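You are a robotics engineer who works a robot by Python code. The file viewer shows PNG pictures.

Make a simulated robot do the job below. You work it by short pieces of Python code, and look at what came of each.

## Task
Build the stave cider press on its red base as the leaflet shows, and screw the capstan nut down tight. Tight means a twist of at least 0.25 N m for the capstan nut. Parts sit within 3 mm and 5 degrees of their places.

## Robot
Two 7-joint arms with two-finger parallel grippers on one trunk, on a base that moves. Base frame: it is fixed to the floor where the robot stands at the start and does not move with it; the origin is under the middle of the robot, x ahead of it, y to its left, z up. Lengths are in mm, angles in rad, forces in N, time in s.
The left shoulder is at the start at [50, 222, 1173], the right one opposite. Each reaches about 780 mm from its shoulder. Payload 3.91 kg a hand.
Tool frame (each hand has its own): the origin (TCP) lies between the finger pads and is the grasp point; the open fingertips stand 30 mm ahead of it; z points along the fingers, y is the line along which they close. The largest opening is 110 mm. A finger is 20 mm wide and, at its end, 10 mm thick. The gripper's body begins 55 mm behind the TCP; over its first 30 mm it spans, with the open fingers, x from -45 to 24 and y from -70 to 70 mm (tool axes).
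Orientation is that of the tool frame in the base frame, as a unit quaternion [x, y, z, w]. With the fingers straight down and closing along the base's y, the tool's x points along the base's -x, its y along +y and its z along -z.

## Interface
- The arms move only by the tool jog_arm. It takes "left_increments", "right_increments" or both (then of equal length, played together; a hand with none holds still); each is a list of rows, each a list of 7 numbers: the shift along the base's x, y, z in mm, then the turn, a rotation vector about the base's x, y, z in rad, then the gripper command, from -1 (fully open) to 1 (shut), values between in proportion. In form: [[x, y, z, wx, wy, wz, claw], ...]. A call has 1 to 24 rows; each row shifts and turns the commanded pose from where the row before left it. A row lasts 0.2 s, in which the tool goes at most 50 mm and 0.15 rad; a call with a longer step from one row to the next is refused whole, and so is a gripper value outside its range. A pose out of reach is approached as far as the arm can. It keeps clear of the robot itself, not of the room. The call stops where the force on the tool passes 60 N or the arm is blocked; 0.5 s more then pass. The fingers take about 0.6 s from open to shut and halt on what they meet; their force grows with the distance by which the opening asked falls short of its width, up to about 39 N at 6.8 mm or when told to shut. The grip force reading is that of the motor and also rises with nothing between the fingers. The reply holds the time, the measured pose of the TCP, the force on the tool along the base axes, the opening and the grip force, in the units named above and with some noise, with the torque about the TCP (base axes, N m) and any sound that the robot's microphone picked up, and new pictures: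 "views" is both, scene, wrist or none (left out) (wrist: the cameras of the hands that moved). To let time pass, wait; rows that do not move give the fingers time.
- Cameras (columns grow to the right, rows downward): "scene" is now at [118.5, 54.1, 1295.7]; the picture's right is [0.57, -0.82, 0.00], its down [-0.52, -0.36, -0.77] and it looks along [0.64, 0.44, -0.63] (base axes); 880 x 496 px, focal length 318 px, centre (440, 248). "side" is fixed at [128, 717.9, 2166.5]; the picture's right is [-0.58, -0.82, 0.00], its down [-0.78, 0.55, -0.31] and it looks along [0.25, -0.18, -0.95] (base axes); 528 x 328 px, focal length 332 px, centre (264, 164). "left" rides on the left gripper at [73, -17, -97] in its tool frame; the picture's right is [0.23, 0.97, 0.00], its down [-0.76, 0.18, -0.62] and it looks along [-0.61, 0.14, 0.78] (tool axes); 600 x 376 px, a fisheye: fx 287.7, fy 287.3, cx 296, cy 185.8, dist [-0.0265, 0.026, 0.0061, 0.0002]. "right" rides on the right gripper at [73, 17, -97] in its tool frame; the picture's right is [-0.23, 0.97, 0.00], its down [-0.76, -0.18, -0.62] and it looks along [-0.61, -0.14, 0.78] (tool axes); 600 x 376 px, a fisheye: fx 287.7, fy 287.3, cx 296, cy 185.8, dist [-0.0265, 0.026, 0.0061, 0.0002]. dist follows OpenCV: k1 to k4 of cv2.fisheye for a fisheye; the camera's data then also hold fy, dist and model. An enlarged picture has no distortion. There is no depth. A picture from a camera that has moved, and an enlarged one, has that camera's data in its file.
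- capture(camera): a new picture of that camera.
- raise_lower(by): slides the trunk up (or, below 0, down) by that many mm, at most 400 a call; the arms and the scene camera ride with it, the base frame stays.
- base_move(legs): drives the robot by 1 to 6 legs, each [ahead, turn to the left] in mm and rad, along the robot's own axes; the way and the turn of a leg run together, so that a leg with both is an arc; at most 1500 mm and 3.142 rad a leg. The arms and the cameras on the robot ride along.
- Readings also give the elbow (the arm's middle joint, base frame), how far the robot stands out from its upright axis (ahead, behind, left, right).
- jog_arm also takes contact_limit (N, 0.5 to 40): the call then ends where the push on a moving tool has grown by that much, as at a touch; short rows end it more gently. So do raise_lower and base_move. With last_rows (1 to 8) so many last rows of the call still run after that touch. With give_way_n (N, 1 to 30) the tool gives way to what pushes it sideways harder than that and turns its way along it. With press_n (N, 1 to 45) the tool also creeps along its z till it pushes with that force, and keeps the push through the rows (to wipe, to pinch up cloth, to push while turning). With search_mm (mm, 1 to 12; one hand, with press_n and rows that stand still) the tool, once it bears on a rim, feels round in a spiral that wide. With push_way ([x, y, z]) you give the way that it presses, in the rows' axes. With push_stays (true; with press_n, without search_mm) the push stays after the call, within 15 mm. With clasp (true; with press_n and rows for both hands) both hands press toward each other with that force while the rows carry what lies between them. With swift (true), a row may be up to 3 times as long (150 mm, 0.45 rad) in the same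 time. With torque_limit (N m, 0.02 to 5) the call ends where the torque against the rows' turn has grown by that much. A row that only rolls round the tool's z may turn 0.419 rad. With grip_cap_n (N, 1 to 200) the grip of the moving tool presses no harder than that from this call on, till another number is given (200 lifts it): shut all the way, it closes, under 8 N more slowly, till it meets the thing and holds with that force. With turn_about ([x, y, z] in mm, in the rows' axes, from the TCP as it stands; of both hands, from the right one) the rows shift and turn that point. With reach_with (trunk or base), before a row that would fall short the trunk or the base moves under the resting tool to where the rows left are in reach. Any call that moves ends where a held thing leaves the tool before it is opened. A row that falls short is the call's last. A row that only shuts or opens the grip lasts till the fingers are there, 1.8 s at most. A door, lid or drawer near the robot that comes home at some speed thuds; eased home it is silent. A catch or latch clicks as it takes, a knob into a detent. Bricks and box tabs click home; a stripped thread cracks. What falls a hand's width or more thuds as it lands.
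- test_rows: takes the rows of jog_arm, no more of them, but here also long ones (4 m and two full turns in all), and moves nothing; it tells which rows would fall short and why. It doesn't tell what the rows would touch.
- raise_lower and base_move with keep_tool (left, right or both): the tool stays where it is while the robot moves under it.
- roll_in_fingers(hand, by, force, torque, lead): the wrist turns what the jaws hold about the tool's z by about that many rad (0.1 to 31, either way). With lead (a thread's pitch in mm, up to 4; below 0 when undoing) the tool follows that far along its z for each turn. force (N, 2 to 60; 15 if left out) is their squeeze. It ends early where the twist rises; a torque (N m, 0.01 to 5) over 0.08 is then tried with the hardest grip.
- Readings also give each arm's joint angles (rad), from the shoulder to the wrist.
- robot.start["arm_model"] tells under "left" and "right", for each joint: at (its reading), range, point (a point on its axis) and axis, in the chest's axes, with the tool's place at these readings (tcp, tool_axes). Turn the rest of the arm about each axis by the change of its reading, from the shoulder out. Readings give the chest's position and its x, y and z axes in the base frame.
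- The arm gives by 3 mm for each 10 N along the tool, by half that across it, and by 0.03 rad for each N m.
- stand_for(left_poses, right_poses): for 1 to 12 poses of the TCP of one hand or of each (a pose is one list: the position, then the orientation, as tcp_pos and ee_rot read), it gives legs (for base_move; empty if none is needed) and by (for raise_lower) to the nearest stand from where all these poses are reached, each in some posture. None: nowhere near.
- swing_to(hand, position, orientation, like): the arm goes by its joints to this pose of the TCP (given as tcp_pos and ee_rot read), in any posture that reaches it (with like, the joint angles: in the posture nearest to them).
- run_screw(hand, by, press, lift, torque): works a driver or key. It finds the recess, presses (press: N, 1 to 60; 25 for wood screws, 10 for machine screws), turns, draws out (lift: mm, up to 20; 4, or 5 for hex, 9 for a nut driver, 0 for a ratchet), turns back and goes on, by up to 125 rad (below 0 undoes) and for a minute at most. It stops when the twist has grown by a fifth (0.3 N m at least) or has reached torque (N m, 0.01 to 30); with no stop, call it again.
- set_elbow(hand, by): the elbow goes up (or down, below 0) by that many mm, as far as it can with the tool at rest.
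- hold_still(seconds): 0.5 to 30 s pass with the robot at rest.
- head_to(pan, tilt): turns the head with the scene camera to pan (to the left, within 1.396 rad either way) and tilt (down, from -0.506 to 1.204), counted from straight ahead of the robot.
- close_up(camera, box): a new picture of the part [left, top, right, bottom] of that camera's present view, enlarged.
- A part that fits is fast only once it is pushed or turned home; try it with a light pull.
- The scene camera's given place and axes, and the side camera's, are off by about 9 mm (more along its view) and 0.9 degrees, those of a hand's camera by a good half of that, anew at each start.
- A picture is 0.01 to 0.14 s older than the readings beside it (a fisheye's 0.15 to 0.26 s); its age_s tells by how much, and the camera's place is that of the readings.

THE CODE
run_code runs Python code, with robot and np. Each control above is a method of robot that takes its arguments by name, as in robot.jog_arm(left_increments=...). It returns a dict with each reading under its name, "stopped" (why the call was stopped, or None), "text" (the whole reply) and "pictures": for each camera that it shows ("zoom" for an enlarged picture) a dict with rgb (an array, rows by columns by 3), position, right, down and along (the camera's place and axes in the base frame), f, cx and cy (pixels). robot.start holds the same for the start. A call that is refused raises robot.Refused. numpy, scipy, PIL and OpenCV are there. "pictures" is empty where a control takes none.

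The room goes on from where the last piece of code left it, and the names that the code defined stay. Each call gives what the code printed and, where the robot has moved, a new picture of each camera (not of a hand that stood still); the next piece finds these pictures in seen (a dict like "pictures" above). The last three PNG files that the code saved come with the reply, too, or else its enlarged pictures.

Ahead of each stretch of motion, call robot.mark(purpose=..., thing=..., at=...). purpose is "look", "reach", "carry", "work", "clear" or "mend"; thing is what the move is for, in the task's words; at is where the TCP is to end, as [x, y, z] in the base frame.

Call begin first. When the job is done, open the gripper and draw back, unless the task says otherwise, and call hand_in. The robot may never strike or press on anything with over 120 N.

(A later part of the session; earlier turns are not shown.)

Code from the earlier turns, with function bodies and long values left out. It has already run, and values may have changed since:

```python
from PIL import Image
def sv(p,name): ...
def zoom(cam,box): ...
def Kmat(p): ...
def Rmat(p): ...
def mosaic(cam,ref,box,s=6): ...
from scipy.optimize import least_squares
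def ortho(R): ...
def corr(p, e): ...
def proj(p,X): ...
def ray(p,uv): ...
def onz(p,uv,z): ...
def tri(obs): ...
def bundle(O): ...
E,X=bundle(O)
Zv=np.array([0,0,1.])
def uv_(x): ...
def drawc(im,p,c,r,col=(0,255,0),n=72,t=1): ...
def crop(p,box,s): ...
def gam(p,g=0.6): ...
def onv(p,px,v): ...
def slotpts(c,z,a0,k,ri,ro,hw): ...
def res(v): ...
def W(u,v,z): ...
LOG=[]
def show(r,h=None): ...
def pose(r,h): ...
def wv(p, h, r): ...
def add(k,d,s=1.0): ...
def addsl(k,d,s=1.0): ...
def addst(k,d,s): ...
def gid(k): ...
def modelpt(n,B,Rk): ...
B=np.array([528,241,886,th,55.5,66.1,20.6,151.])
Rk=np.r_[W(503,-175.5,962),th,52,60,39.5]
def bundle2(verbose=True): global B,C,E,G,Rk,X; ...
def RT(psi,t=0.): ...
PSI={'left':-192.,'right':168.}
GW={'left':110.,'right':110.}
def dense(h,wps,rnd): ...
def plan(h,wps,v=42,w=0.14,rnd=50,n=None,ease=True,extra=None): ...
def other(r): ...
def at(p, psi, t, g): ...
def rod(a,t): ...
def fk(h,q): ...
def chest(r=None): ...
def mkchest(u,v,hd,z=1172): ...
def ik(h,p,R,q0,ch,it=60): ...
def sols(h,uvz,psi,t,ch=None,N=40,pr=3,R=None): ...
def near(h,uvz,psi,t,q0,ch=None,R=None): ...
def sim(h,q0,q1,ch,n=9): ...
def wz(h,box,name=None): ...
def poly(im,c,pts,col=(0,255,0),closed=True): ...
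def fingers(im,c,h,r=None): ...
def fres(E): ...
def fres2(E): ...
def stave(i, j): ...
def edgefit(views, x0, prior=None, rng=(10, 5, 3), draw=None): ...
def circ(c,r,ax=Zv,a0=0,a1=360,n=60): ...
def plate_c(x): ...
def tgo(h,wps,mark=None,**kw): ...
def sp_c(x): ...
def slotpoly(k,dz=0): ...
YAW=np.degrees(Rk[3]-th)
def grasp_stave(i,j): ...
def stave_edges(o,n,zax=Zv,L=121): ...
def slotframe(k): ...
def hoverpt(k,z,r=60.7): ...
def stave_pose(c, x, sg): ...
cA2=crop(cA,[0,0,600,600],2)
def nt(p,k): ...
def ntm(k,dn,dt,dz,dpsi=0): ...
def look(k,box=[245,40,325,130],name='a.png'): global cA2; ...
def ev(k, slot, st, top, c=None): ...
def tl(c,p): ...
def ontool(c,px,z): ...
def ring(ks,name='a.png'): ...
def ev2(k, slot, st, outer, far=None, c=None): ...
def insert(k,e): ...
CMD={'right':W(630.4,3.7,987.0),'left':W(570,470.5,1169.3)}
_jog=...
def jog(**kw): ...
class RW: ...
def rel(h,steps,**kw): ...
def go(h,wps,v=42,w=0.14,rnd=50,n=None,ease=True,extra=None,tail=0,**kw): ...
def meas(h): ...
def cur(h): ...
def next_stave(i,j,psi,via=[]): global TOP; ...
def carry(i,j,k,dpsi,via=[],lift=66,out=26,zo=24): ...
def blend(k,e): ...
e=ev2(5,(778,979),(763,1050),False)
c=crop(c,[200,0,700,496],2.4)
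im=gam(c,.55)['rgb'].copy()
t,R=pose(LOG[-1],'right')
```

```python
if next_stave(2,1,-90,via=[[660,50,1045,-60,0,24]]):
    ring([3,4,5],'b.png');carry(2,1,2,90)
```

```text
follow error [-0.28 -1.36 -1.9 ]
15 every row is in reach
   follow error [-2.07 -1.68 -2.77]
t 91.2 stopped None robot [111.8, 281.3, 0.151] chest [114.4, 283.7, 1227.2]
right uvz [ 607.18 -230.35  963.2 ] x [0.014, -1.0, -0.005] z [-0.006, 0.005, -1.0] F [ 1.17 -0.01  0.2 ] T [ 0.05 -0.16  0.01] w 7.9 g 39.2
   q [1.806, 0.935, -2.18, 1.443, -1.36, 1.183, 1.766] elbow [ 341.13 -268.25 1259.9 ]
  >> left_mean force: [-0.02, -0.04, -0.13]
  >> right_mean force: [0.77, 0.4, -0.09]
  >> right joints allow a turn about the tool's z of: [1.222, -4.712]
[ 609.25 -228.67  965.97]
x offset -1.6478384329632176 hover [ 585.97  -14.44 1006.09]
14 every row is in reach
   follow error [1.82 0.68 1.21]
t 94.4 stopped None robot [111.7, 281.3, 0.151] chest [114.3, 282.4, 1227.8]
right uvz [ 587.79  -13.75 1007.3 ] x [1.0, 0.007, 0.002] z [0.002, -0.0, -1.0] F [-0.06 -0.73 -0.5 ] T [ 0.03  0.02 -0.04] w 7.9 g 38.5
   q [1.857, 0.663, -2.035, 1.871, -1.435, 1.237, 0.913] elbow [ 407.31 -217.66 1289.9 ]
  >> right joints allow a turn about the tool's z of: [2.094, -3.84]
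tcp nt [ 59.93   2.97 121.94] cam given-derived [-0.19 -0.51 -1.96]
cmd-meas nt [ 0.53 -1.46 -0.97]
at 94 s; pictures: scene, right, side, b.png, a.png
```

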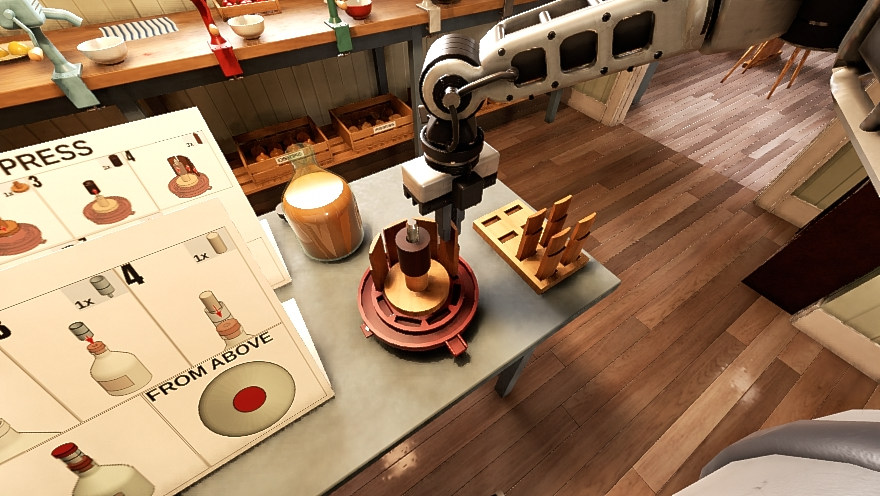

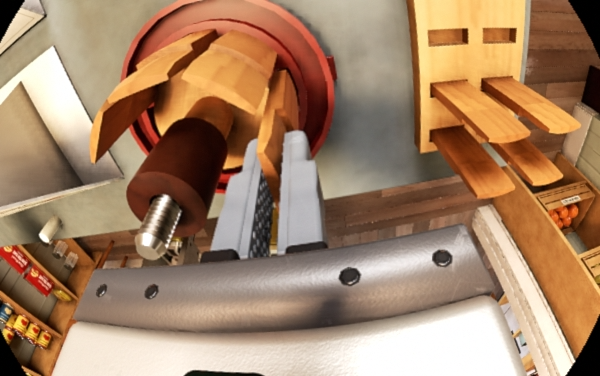

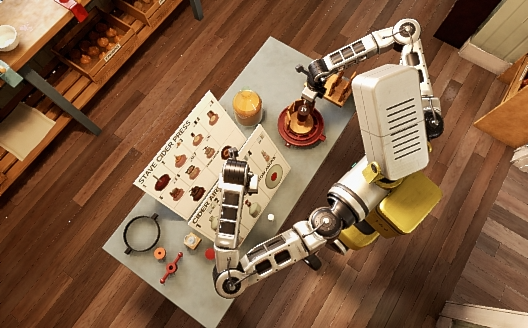

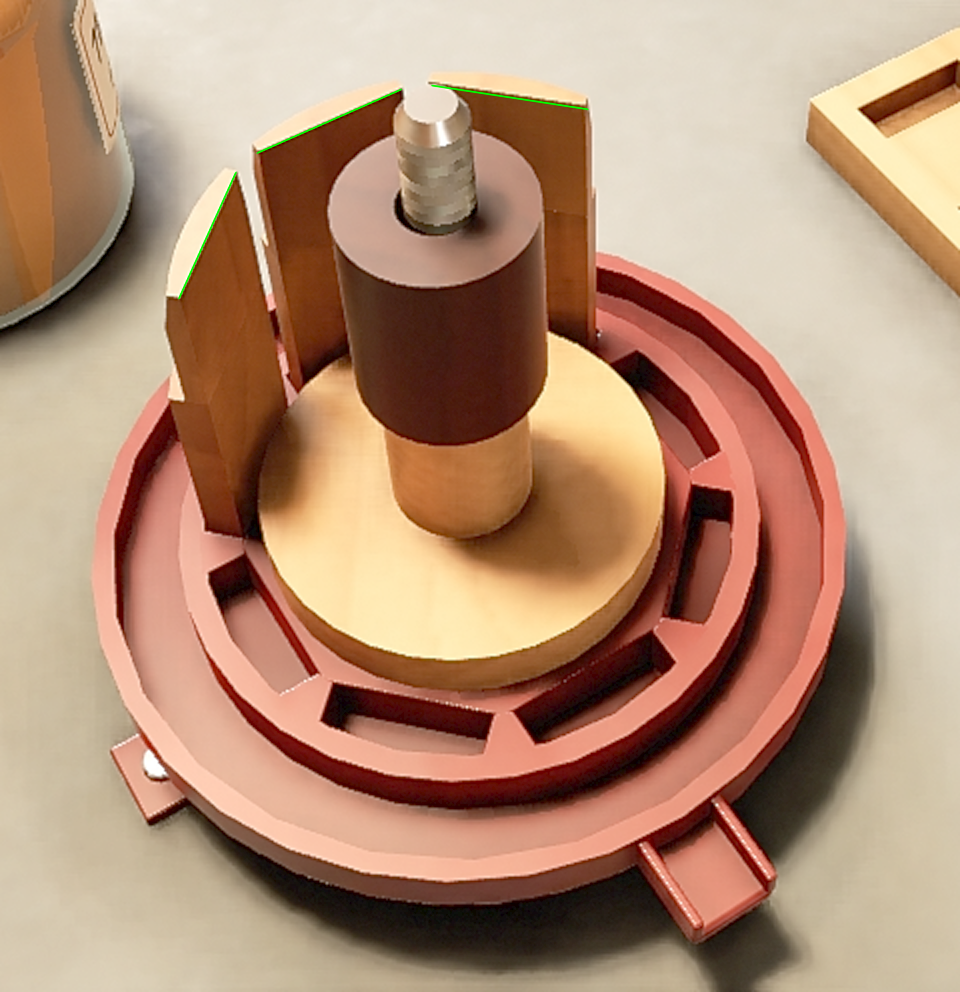

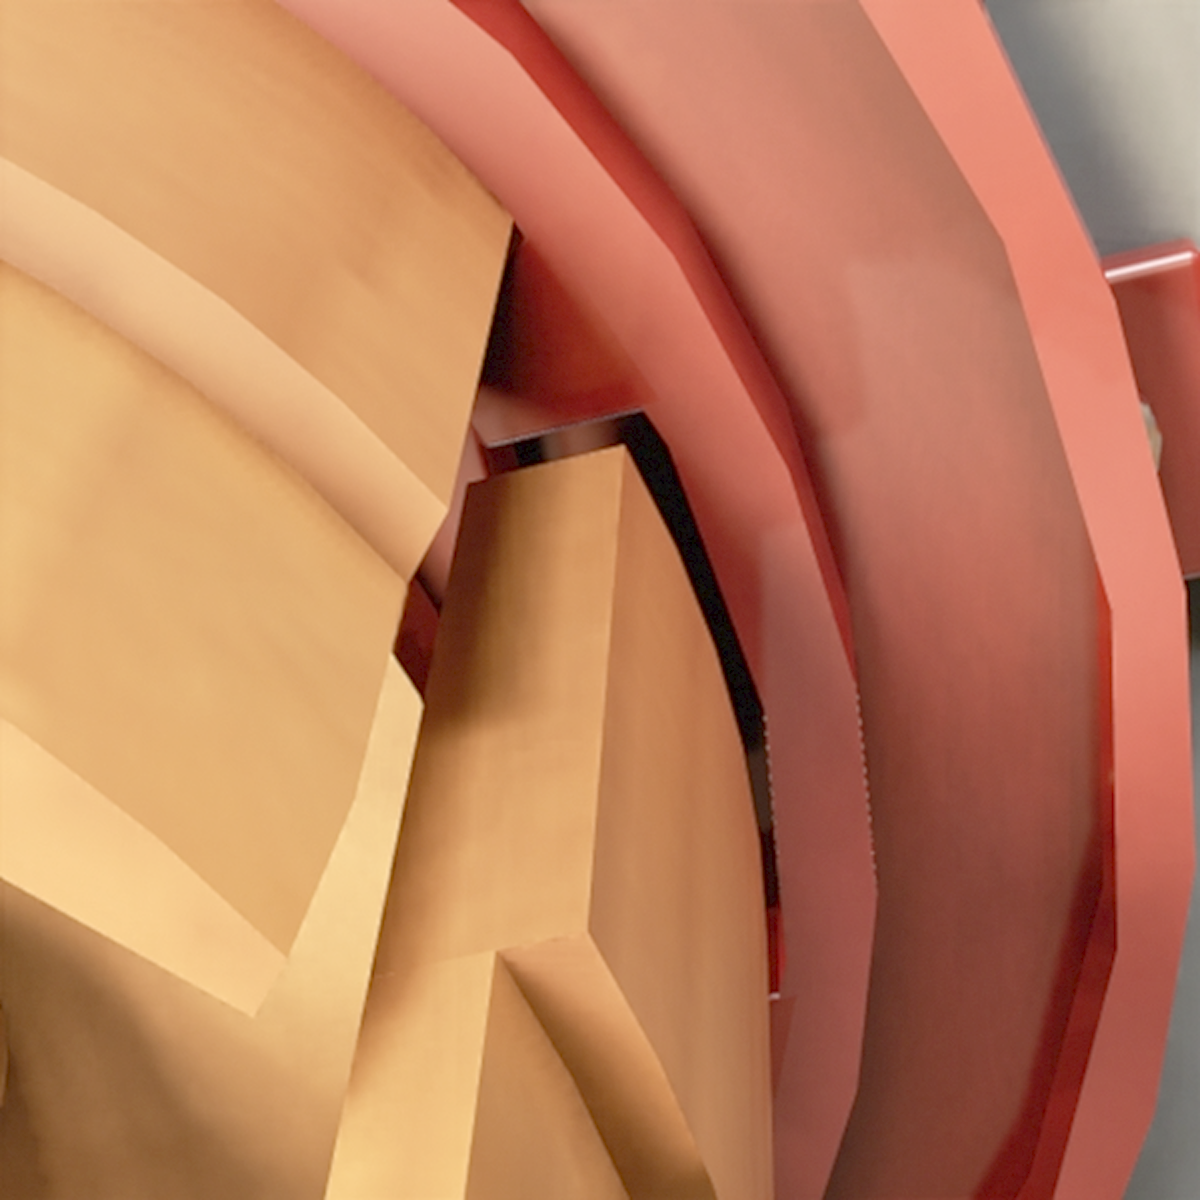

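```python
TOP=2.3
def blend(k,e):
    d=nt(CMD['right'],k)-nt(cA2['tcp'],k);return e[0]-.15*d[0],e[1]-.15*d[1],e[2]+d[2],e[3]*.6
e=ev2(2,(642,410),(624,444),True,(780,995))
if abs(e[0])<4 and abs(e[1])<4: insert(2,blend(2,e))
```

```text
slot [65.95 22.59] stave [65.25 23.36] far [ 66.04 -18.13] foot 5.6 dn 0.40 dt -1.33 yaw 0.17
   follow error [-0.7   0.18  0.  ]
t 95.8 stopped stopped in row 5 (right hand): the force on the tool changed by as much as was asked; the commanded pose now lies on the row's line, as far along as the tool got robot [111.7, 281.3, 0.151] chest [114.0, 282.5, 1227.7]
right uvz [584.54 -14.45 999.9 ] x [1.0, 0.005, 0.006] z [0.006, -0.003, -1.0] F [ 0.27 -0.42  0.  ] T [-0.01  0.04 -0.01] w 7.9 g 38.7
   q [1.847, 0.667, -2.039, 1.876, -1.45, 1.229, 0.918] elbow [ 402.42 -220.74 1284.1 ]
  >> right joints allow a turn about the tool's z of: [2.094, -3.84]
  >> stopped in row 5 (right hand): the force on the tool changed by as much as was asked; the commanded pose now lies on the row's line, as far along as the tool got
depth 1.8
tcp nt [ 60.6   -0.29 114.54] cam given-derived [ 2.38 -0.93  0.69]
at 96 s; pictures: scene, right, side, a.png
```

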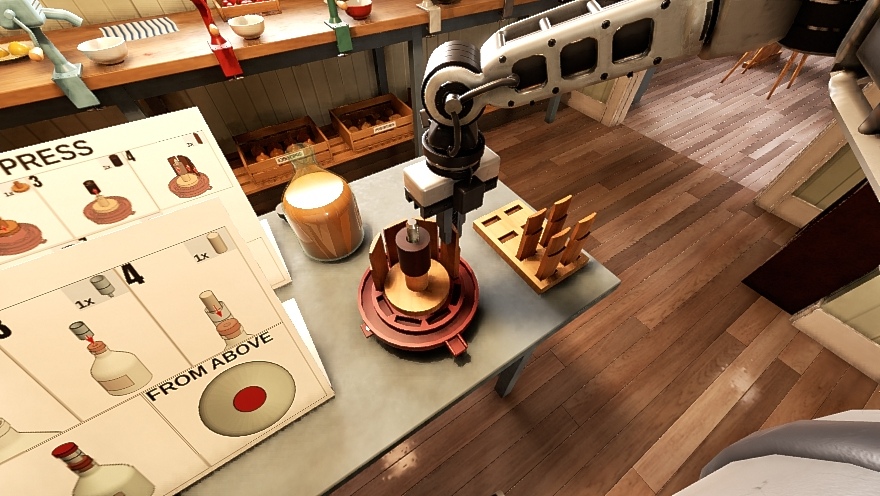

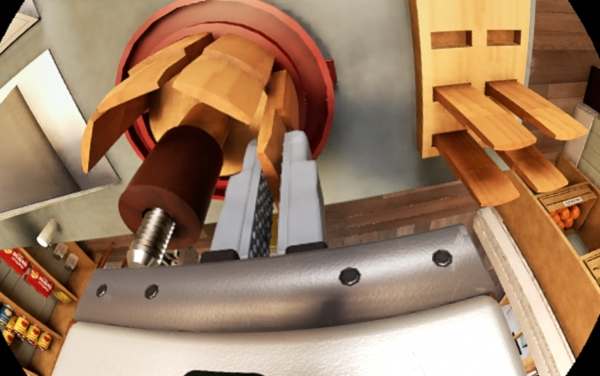

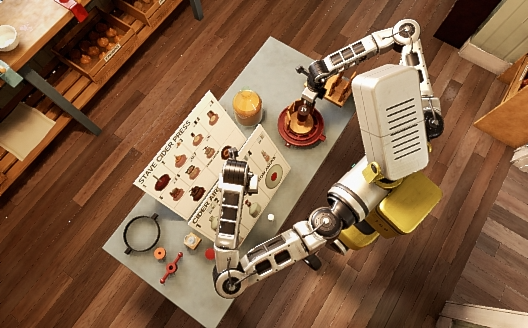

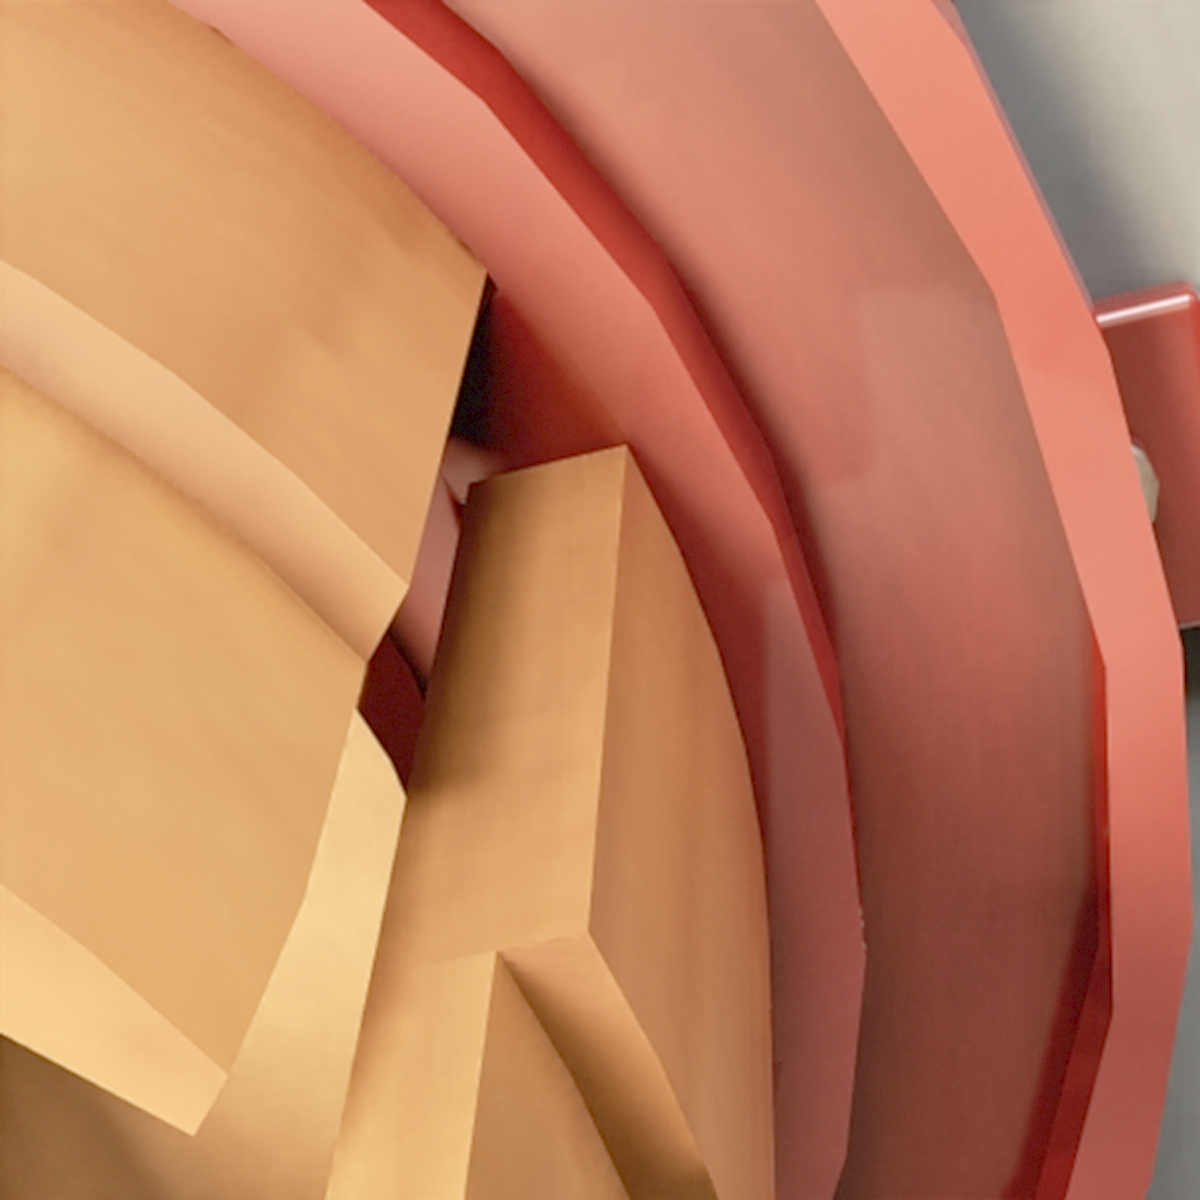

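```python
for hgt in (0,2): print(nt(onz(cA2,(463,505),B[2]),2),nt(onz(cA2,(468,485),B[2]+hgt),2),nt(onz(cA2,(625,445),B[2]+hgt),2))
print('slot3 outer corner',nt(onz(cA2,(488,271),B[2]),3),'ring vertex',nt(onz(cA2,(771,521),B[2]),2))
c=corr(zoom('scene',[380,225,527,308]),E['scene']);c=crop(c,[340,200,560,400],5);im=gam(c,.55)['rgb'].copy();poly(im,c,slotpoly(2),(0,255,255),closed=False);Image.fromarray(im).save('b.png')
```

```text
[55.2  18.55  0.  ] [55.84 19.64  0.  ] [66.01 19.77  0.  ]
[55.2  18.55  0.  ] [56.12 20.16  2.  ] [66.2  20.29  2.  ]
slot3 outer corner [ 64.84 -20.58   0.  ] ring vertex [73.88 13.29  0.  ]
at 96 s; pictures: b.png
```

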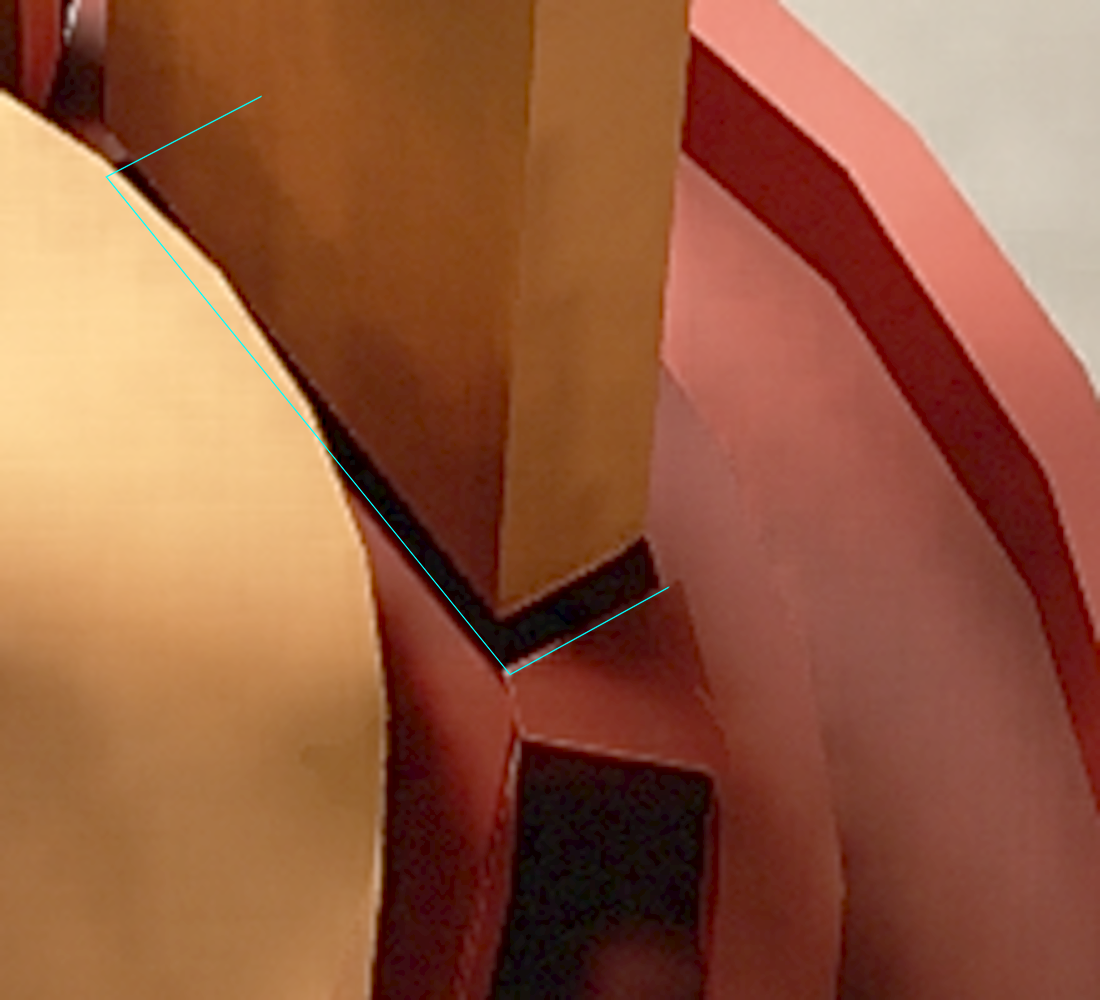

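```python
robot.mark(purpose='carry',thing='stave',at=W(*hoverpt(2,986)).tolist())
r=rel('right',[ntm(2,-0.2,-1.85,0.8),[0,0,-1.5],[0,0,-3],[0,0,-5],[0,0,-4],[0,0,-2],[0,0,-2],[0,0,-1.5]],contact_limit=5);print(B[2]+114+TOP-r['right_tcp_pos'][2]);look(2)
```

```text
follow error [ 1.12 -1.36  0.  ]
t 98.3 stopped stopped in row 8 (right hand): the force on the tool changed by as much as was asked; the commanded pose now lies on the row's line, as far along as the tool got robot [111.7, 281.3, 0.151] chest [114.2, 282.5, 1227.7]
right uvz [584.36 -15.78 985.2 ] x [1.0, 0.005, 0.002] z [0.002, -0.0, -1.0] F [ 0.67 -0.78  0.6 ] T [-0.02 -0.    0.02] w 7.9 g 39.1
   q [1.815, 0.663, -2.053, 1.874, -1.484, 1.203, 0.929] elbow [ 407.24 -217.   1274.3 ]
  >> right joints allow a turn about the tool's z of: [2.094, -3.84]
  >> stopped in row 8 (right hand): the force on the tool changed by as much as was asked; the commanded pose now lies on the row's line, as far along as the tool got
16.461828536653684
tcp nt [61.92 -0.48 99.84] cam given-derived [0.01 0.39 0.96]
at 98 s; pictures: scene, right, side, a.png
```

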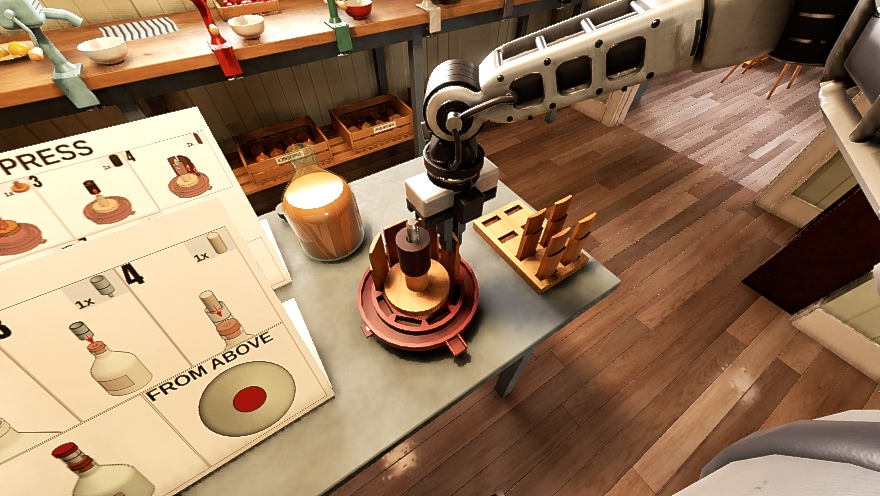

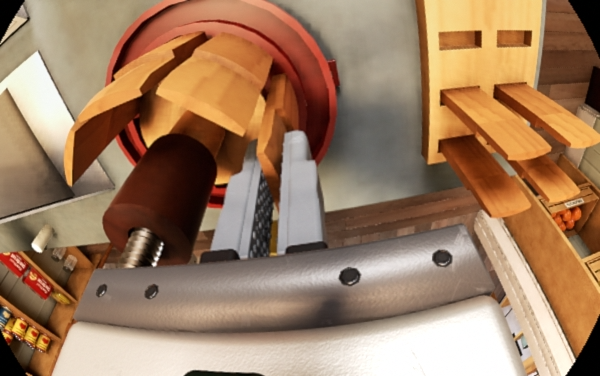

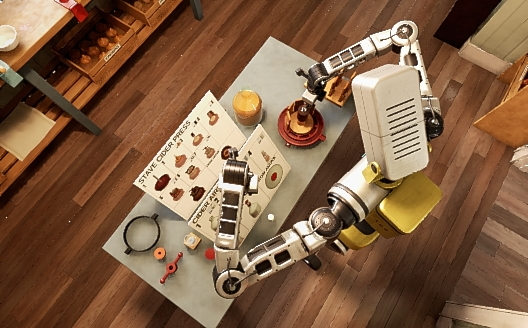

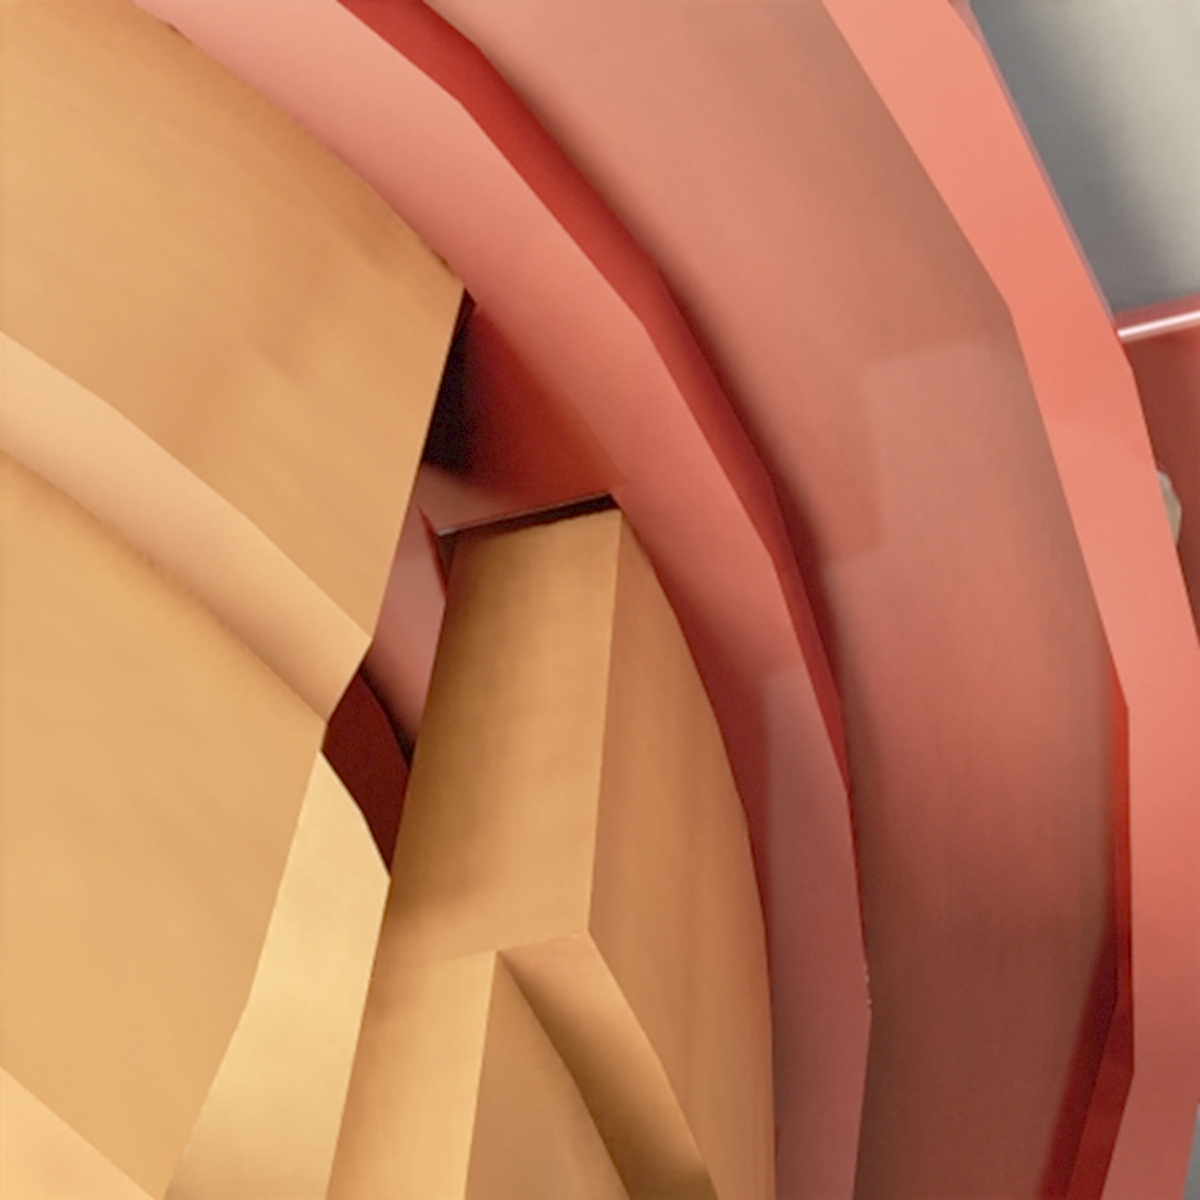

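```python
def look2(k,name='b.png'):
    global cS2
    p=proj(corr(seen['scene'],E['scene']),W(*hoverpt(k,B[2]+8)));c=corr(zoom('scene',[p[0]-73.3,p[1]-41.3,p[0]+73.3,p[1]+41.3]),E['scene']);cS2=c=crop(c,[320,138,560,358],4);im=gam(c,.55)['rgb'].copy();poly(im,c,slotpoly(k),(0,255,255),closed=False);Image.fromarray(im).save(name)
if next_stave(1,0,90):
    TOP=(TOP+3.5)/2;carry(1,0,6,-90,via=[[510,-50,1036,75,0,0],[510,125,1036,25,0,0]],lift=70);look2(6)
```

```text
follow error [ 0.77 -1.15 -0.1 ]
17 every row is in reach
   follow error [ 1.64 -0.27 -3.07]
t 102.9 stopped None robot [111.7, 281.3, 0.151] chest [114.2, 283.8, 1227.2]
right uvz [ 558.36 -169.43  962.9 ] x [-0.014, 1.0, 0.002] z [-0.001, 0.002, -1.0] F [ 0.09 -0.04  0.1 ] T [-0.03  0.03  0.02] w 7.5 g 39.0
   q [1.77, 1.063, -2.072, 1.806, -1.548, 1.232, -1.084] elbow [ 310.9  -282.23 1247.9 ]
  >> left_mean force: [0.32, -0.26, 0.2]
  >> right_mean force: [0.38, -0.01, 0.23]
  >> right joints allow a turn about the tool's z of: [4.014, -1.92]
[ 556.72 -169.16  965.97]
x offset 0.29004472888838007 hover [ 582.84  106.74 1007.32]
16 every row is in reach
   follow error [ 1.71 -0.41  0.68]
t 106.5 stopped None robot [111.7, 281.3, 0.151] chest [113.3, 283.1, 1226.5]
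right uvz [ 584.55  106.33 1008.  ] x [1.0, 0.016, 0.003] z [0.003, -0.005, -1.0] F [ 1.6  -0.28 -1.3 ] T [ 0.01 -0.01 -0.01] w 7.5 g 38.5
   q [1.822, 0.328, -1.953, 1.812, -1.403, 1.234, 1.18] elbow [ 465.21 -139.3  1292.7 ]
  >> right joints allow a turn about the tool's z of: [2.269, -4.189]
tcp nt [ 60.18  -0.92 122.64] cam given-derived [ 2.74 -1.41  0.03]
cmd-meas nt [ 0.34  1.37 -0.54]
at 107 s; pictures: scene, right, side, a.png, b.png
```

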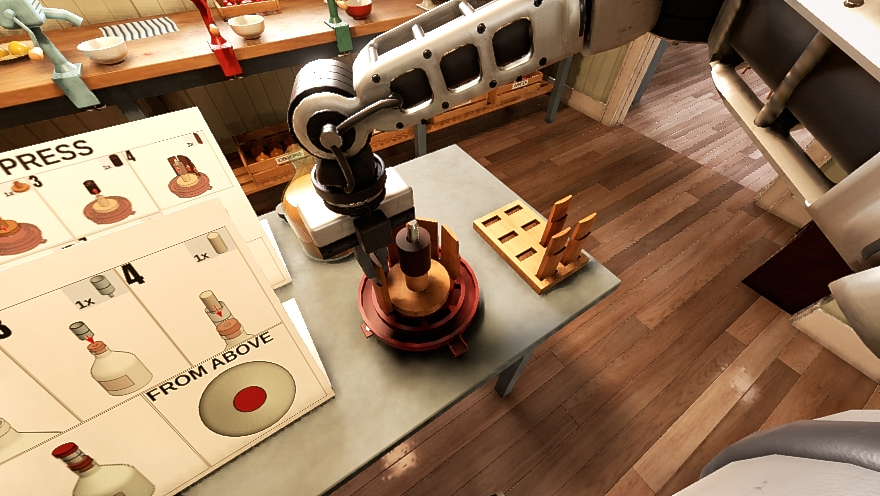

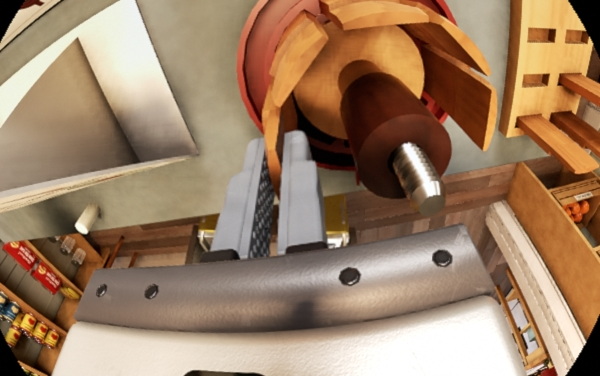

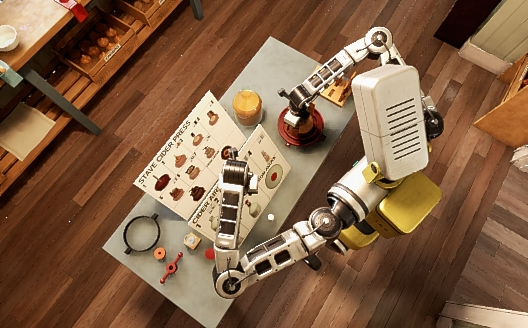

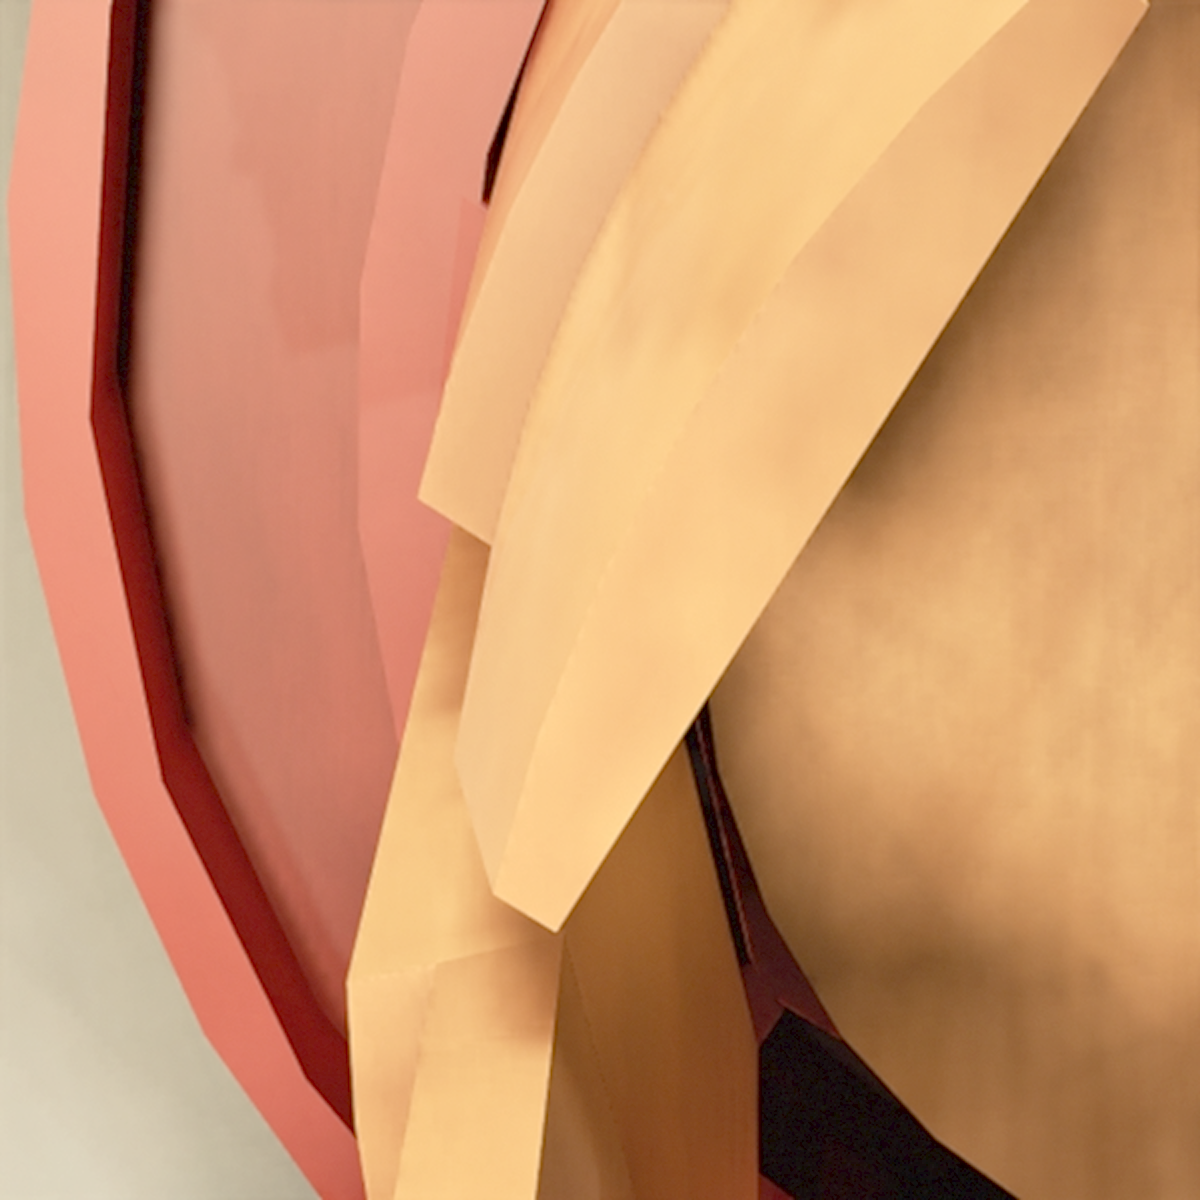

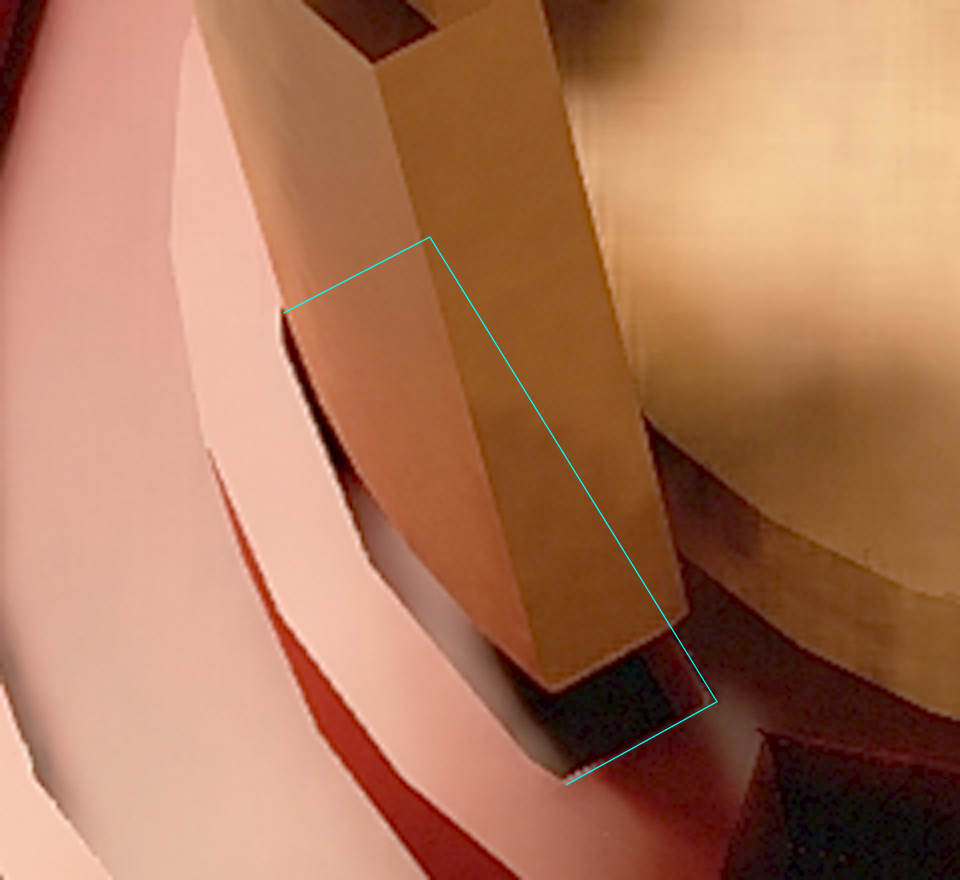

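```python
def ev3(k,pairs):
    # pairs: (camera, slot corner px, stave corner px)
    n,t=slotframe(k);h0=cA2['tcp'][2]-TOP-113-B[2];base=[]
    for c,a,b in pairs:
        s=onz(c,a,B[2]);q=nt(s,k);base.append(s+n*(-.25 if q[0]>60 else .35)-t*np.sign(q[1])*.5)
    def res(D): return np.r_[np.concatenate([(proj(c,s+D[0]*n+D[1]*t+D[2]*Zv)-b)/3 for (c,a,b),s in zip(pairs,base)]),(D[2]-h0)/1.5]
    s=least_squares(res,[0,0,h0]);R=cA2['R'];yaw=np.degrees(np.arcsin(np.cross(R[:,1]*np.sign(R[:,1]@n),n)[2]))
    print('offset',s.x,'h0',round(h0,1),'res px',s.fun[:-1]*3,'yaw',round(yaw,2));return -s.x[0],-s.x[1],s.x[2],yaw
e=ev3(6,[(cA2,(751,962),(758,1042)),(cS2,(565,778),(553,693)),(cS2,(712,700),(689,610))])
if abs(e[0])<4 and abs(e[1])<4: insert(6,(e[0],e[1],e[2],e[3]*.6))
```

```text
offset [-0.32  0.98 11.91] h0 7.7 res px [-5.07 -1.34 -0.33 -4.44  5.07  4.36] yaw -0.34
   follow error [1.23 0.42 0.  ]
t 108.5 stopped stopped in row 6 (right hand): the force on the tool changed by as much as was asked; the commanded pose now lies on the row's line, as far along as the tool got robot [111.7, 281.3, 0.151] chest [113.1, 282.9, 1226.4]
right uvz [585.38 107.41 985.1 ] x [1.0, 0.009, 0.003] z [0.003, -0.007, -1.0] F [-0.6   0.12  0.9 ] T [-0.03  0.01  0.  ] w 7.5 g 39.0
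   q [1.778, 0.314, -1.981, 1.799, -1.45, 1.197, 1.203] elbow [ 469.77 -133.97 1276.9 ]
  >> right joints allow a turn about the tool's z of: [2.094, -4.189]
  >> stopped in row 6 (right hand): the force on the tool changed by as much as was asked; the commanded pose now lies on the row's line, as far along as the tool got
depth 16.2
tcp nt [61.25 -1.76 99.74] cam given-derived [-0.01  0.32  0.86]
at 108 s; pictures: scene, right, side, a.png
```

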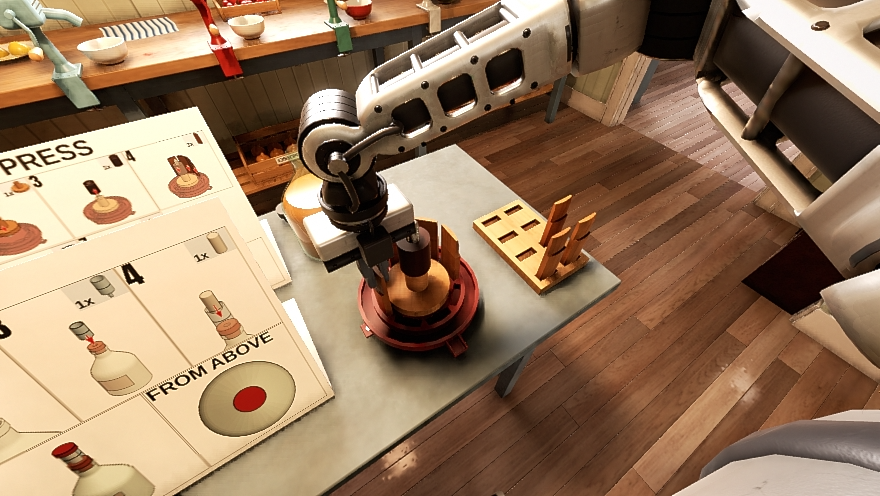

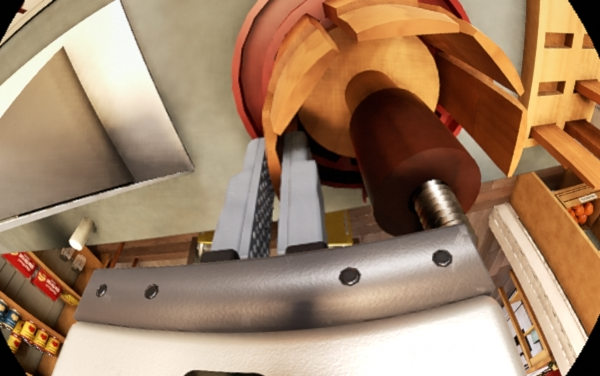

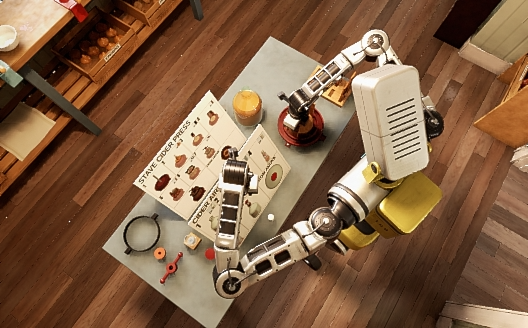

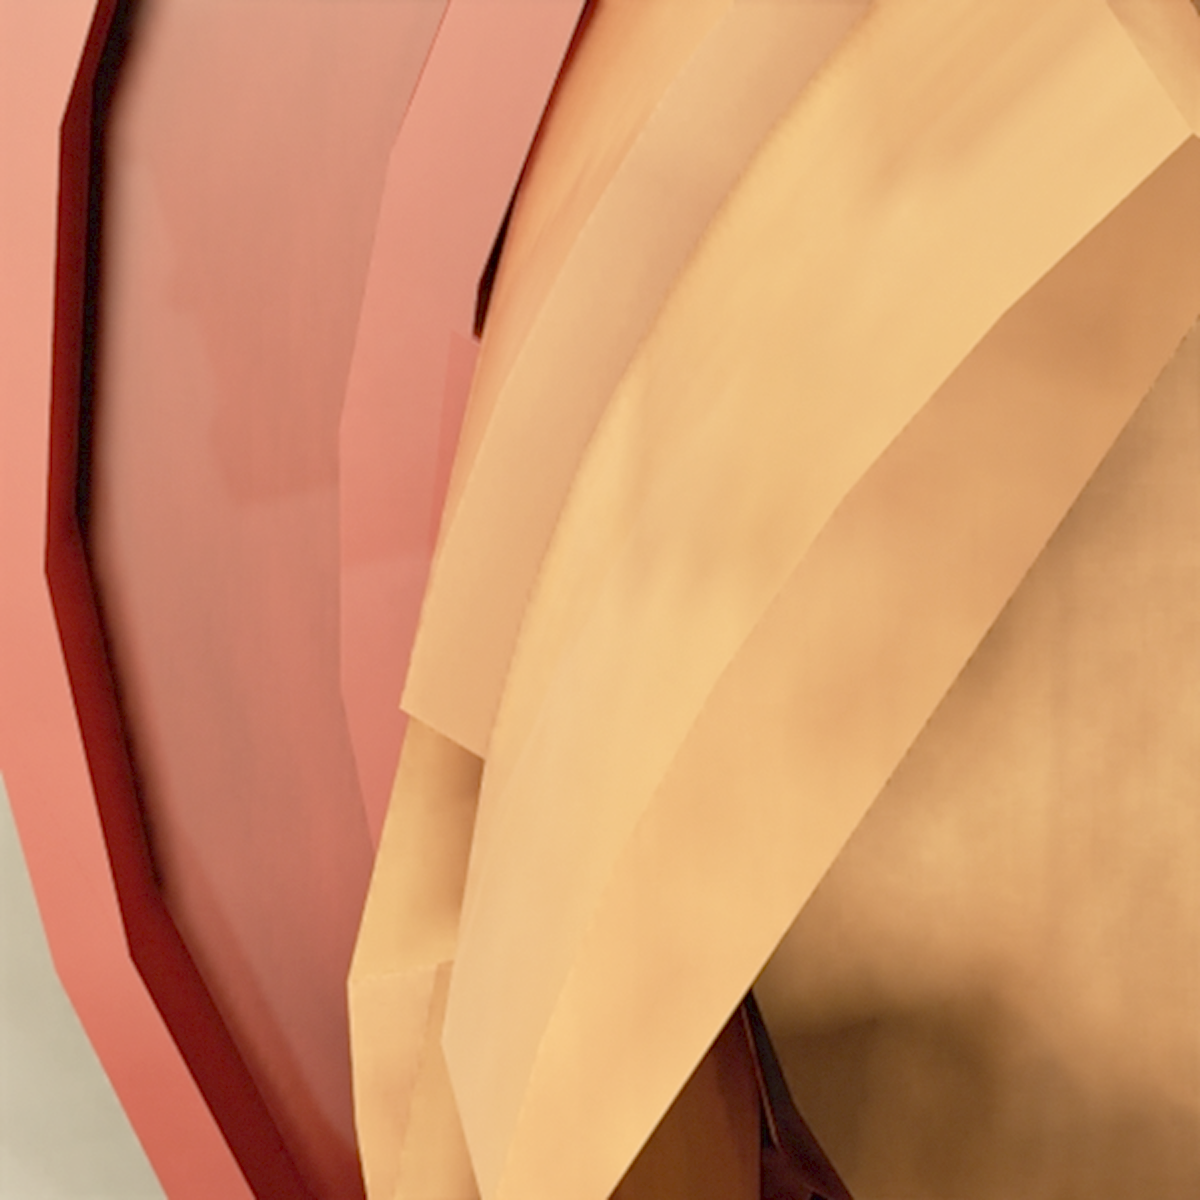

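```python
if next_stave(1,1,90,via=[[515,60,1045,20,0,24]]):
    ring([2,3,4,5,6],'c.png');TOP=(TOP+3.0)/2;carry(1,1,7,-45,via=[[555,-120,1036,90,0,0],[505,-10,1036,75,0,0]],lift=70);look2(7)
```

```text
follow error [ 0.95  0.25 -0.1 ]
17 every row is in reach
   follow error [-1.03  0.08 -1.97]
t 113.4 stopped None robot [111.8, 281.3, 0.151] chest [114.1, 281.6, 1228.2]
right uvz [ 556.28 -229.1   964.  ] x [-0.008, 1.0, 0.002] z [-0.004, 0.002, -1.0] F [ 2.06 -0.77  0.4 ] T [-0.05 -0.19  0.06] w 7.6 g 39.0
   q [1.728, 1.147, -2.019, 1.676, -1.536, 1.262, -1.281] elbow [ 287.38 -288.57 1241.7 ]
  >> left_mean force: [0.08, -0.19, -0.14]
  >> right_mean force: [1.0, 0.07, 0.03]
  >> right joints allow a turn about the tool's z of: [4.189, -1.571]
[ 557.31 -229.18  965.97]
x offset -0.09242402878556301 hover [ 540.67   88.28 1007.62]
13 every row is in reach
   follow error [-0.5  -2.05  0.78]
t 116.7 stopped None robot [111.7, 281.3, 0.151] chest [114.3, 283.2, 1226.1]
right uvz [ 540.17   86.24 1008.4 ] x [0.697, 0.717, -0.002] z [-0.004, 0.001, -1.0] F [ 0.34  0.62 -0.9 ] T [ 0.03 -0.02 -0.01] w 7.6 g 39.1
   q [1.82, 0.456, -1.932, 2.016, -1.464, 1.253, 0.489] elbow [ 445.77 -172.06 1288.6 ]
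  >> right joints allow a turn about the tool's z of: [2.793, -3.491]
tcp nt [ 59.53   2.22 123.04] cam given-derived [ 1.37 -0.31  1.75]
cmd-meas nt [ 0.86 -1.45 -0.62]
at 117 s; pictures: scene, right, side, c.png, a.png, b.png
```

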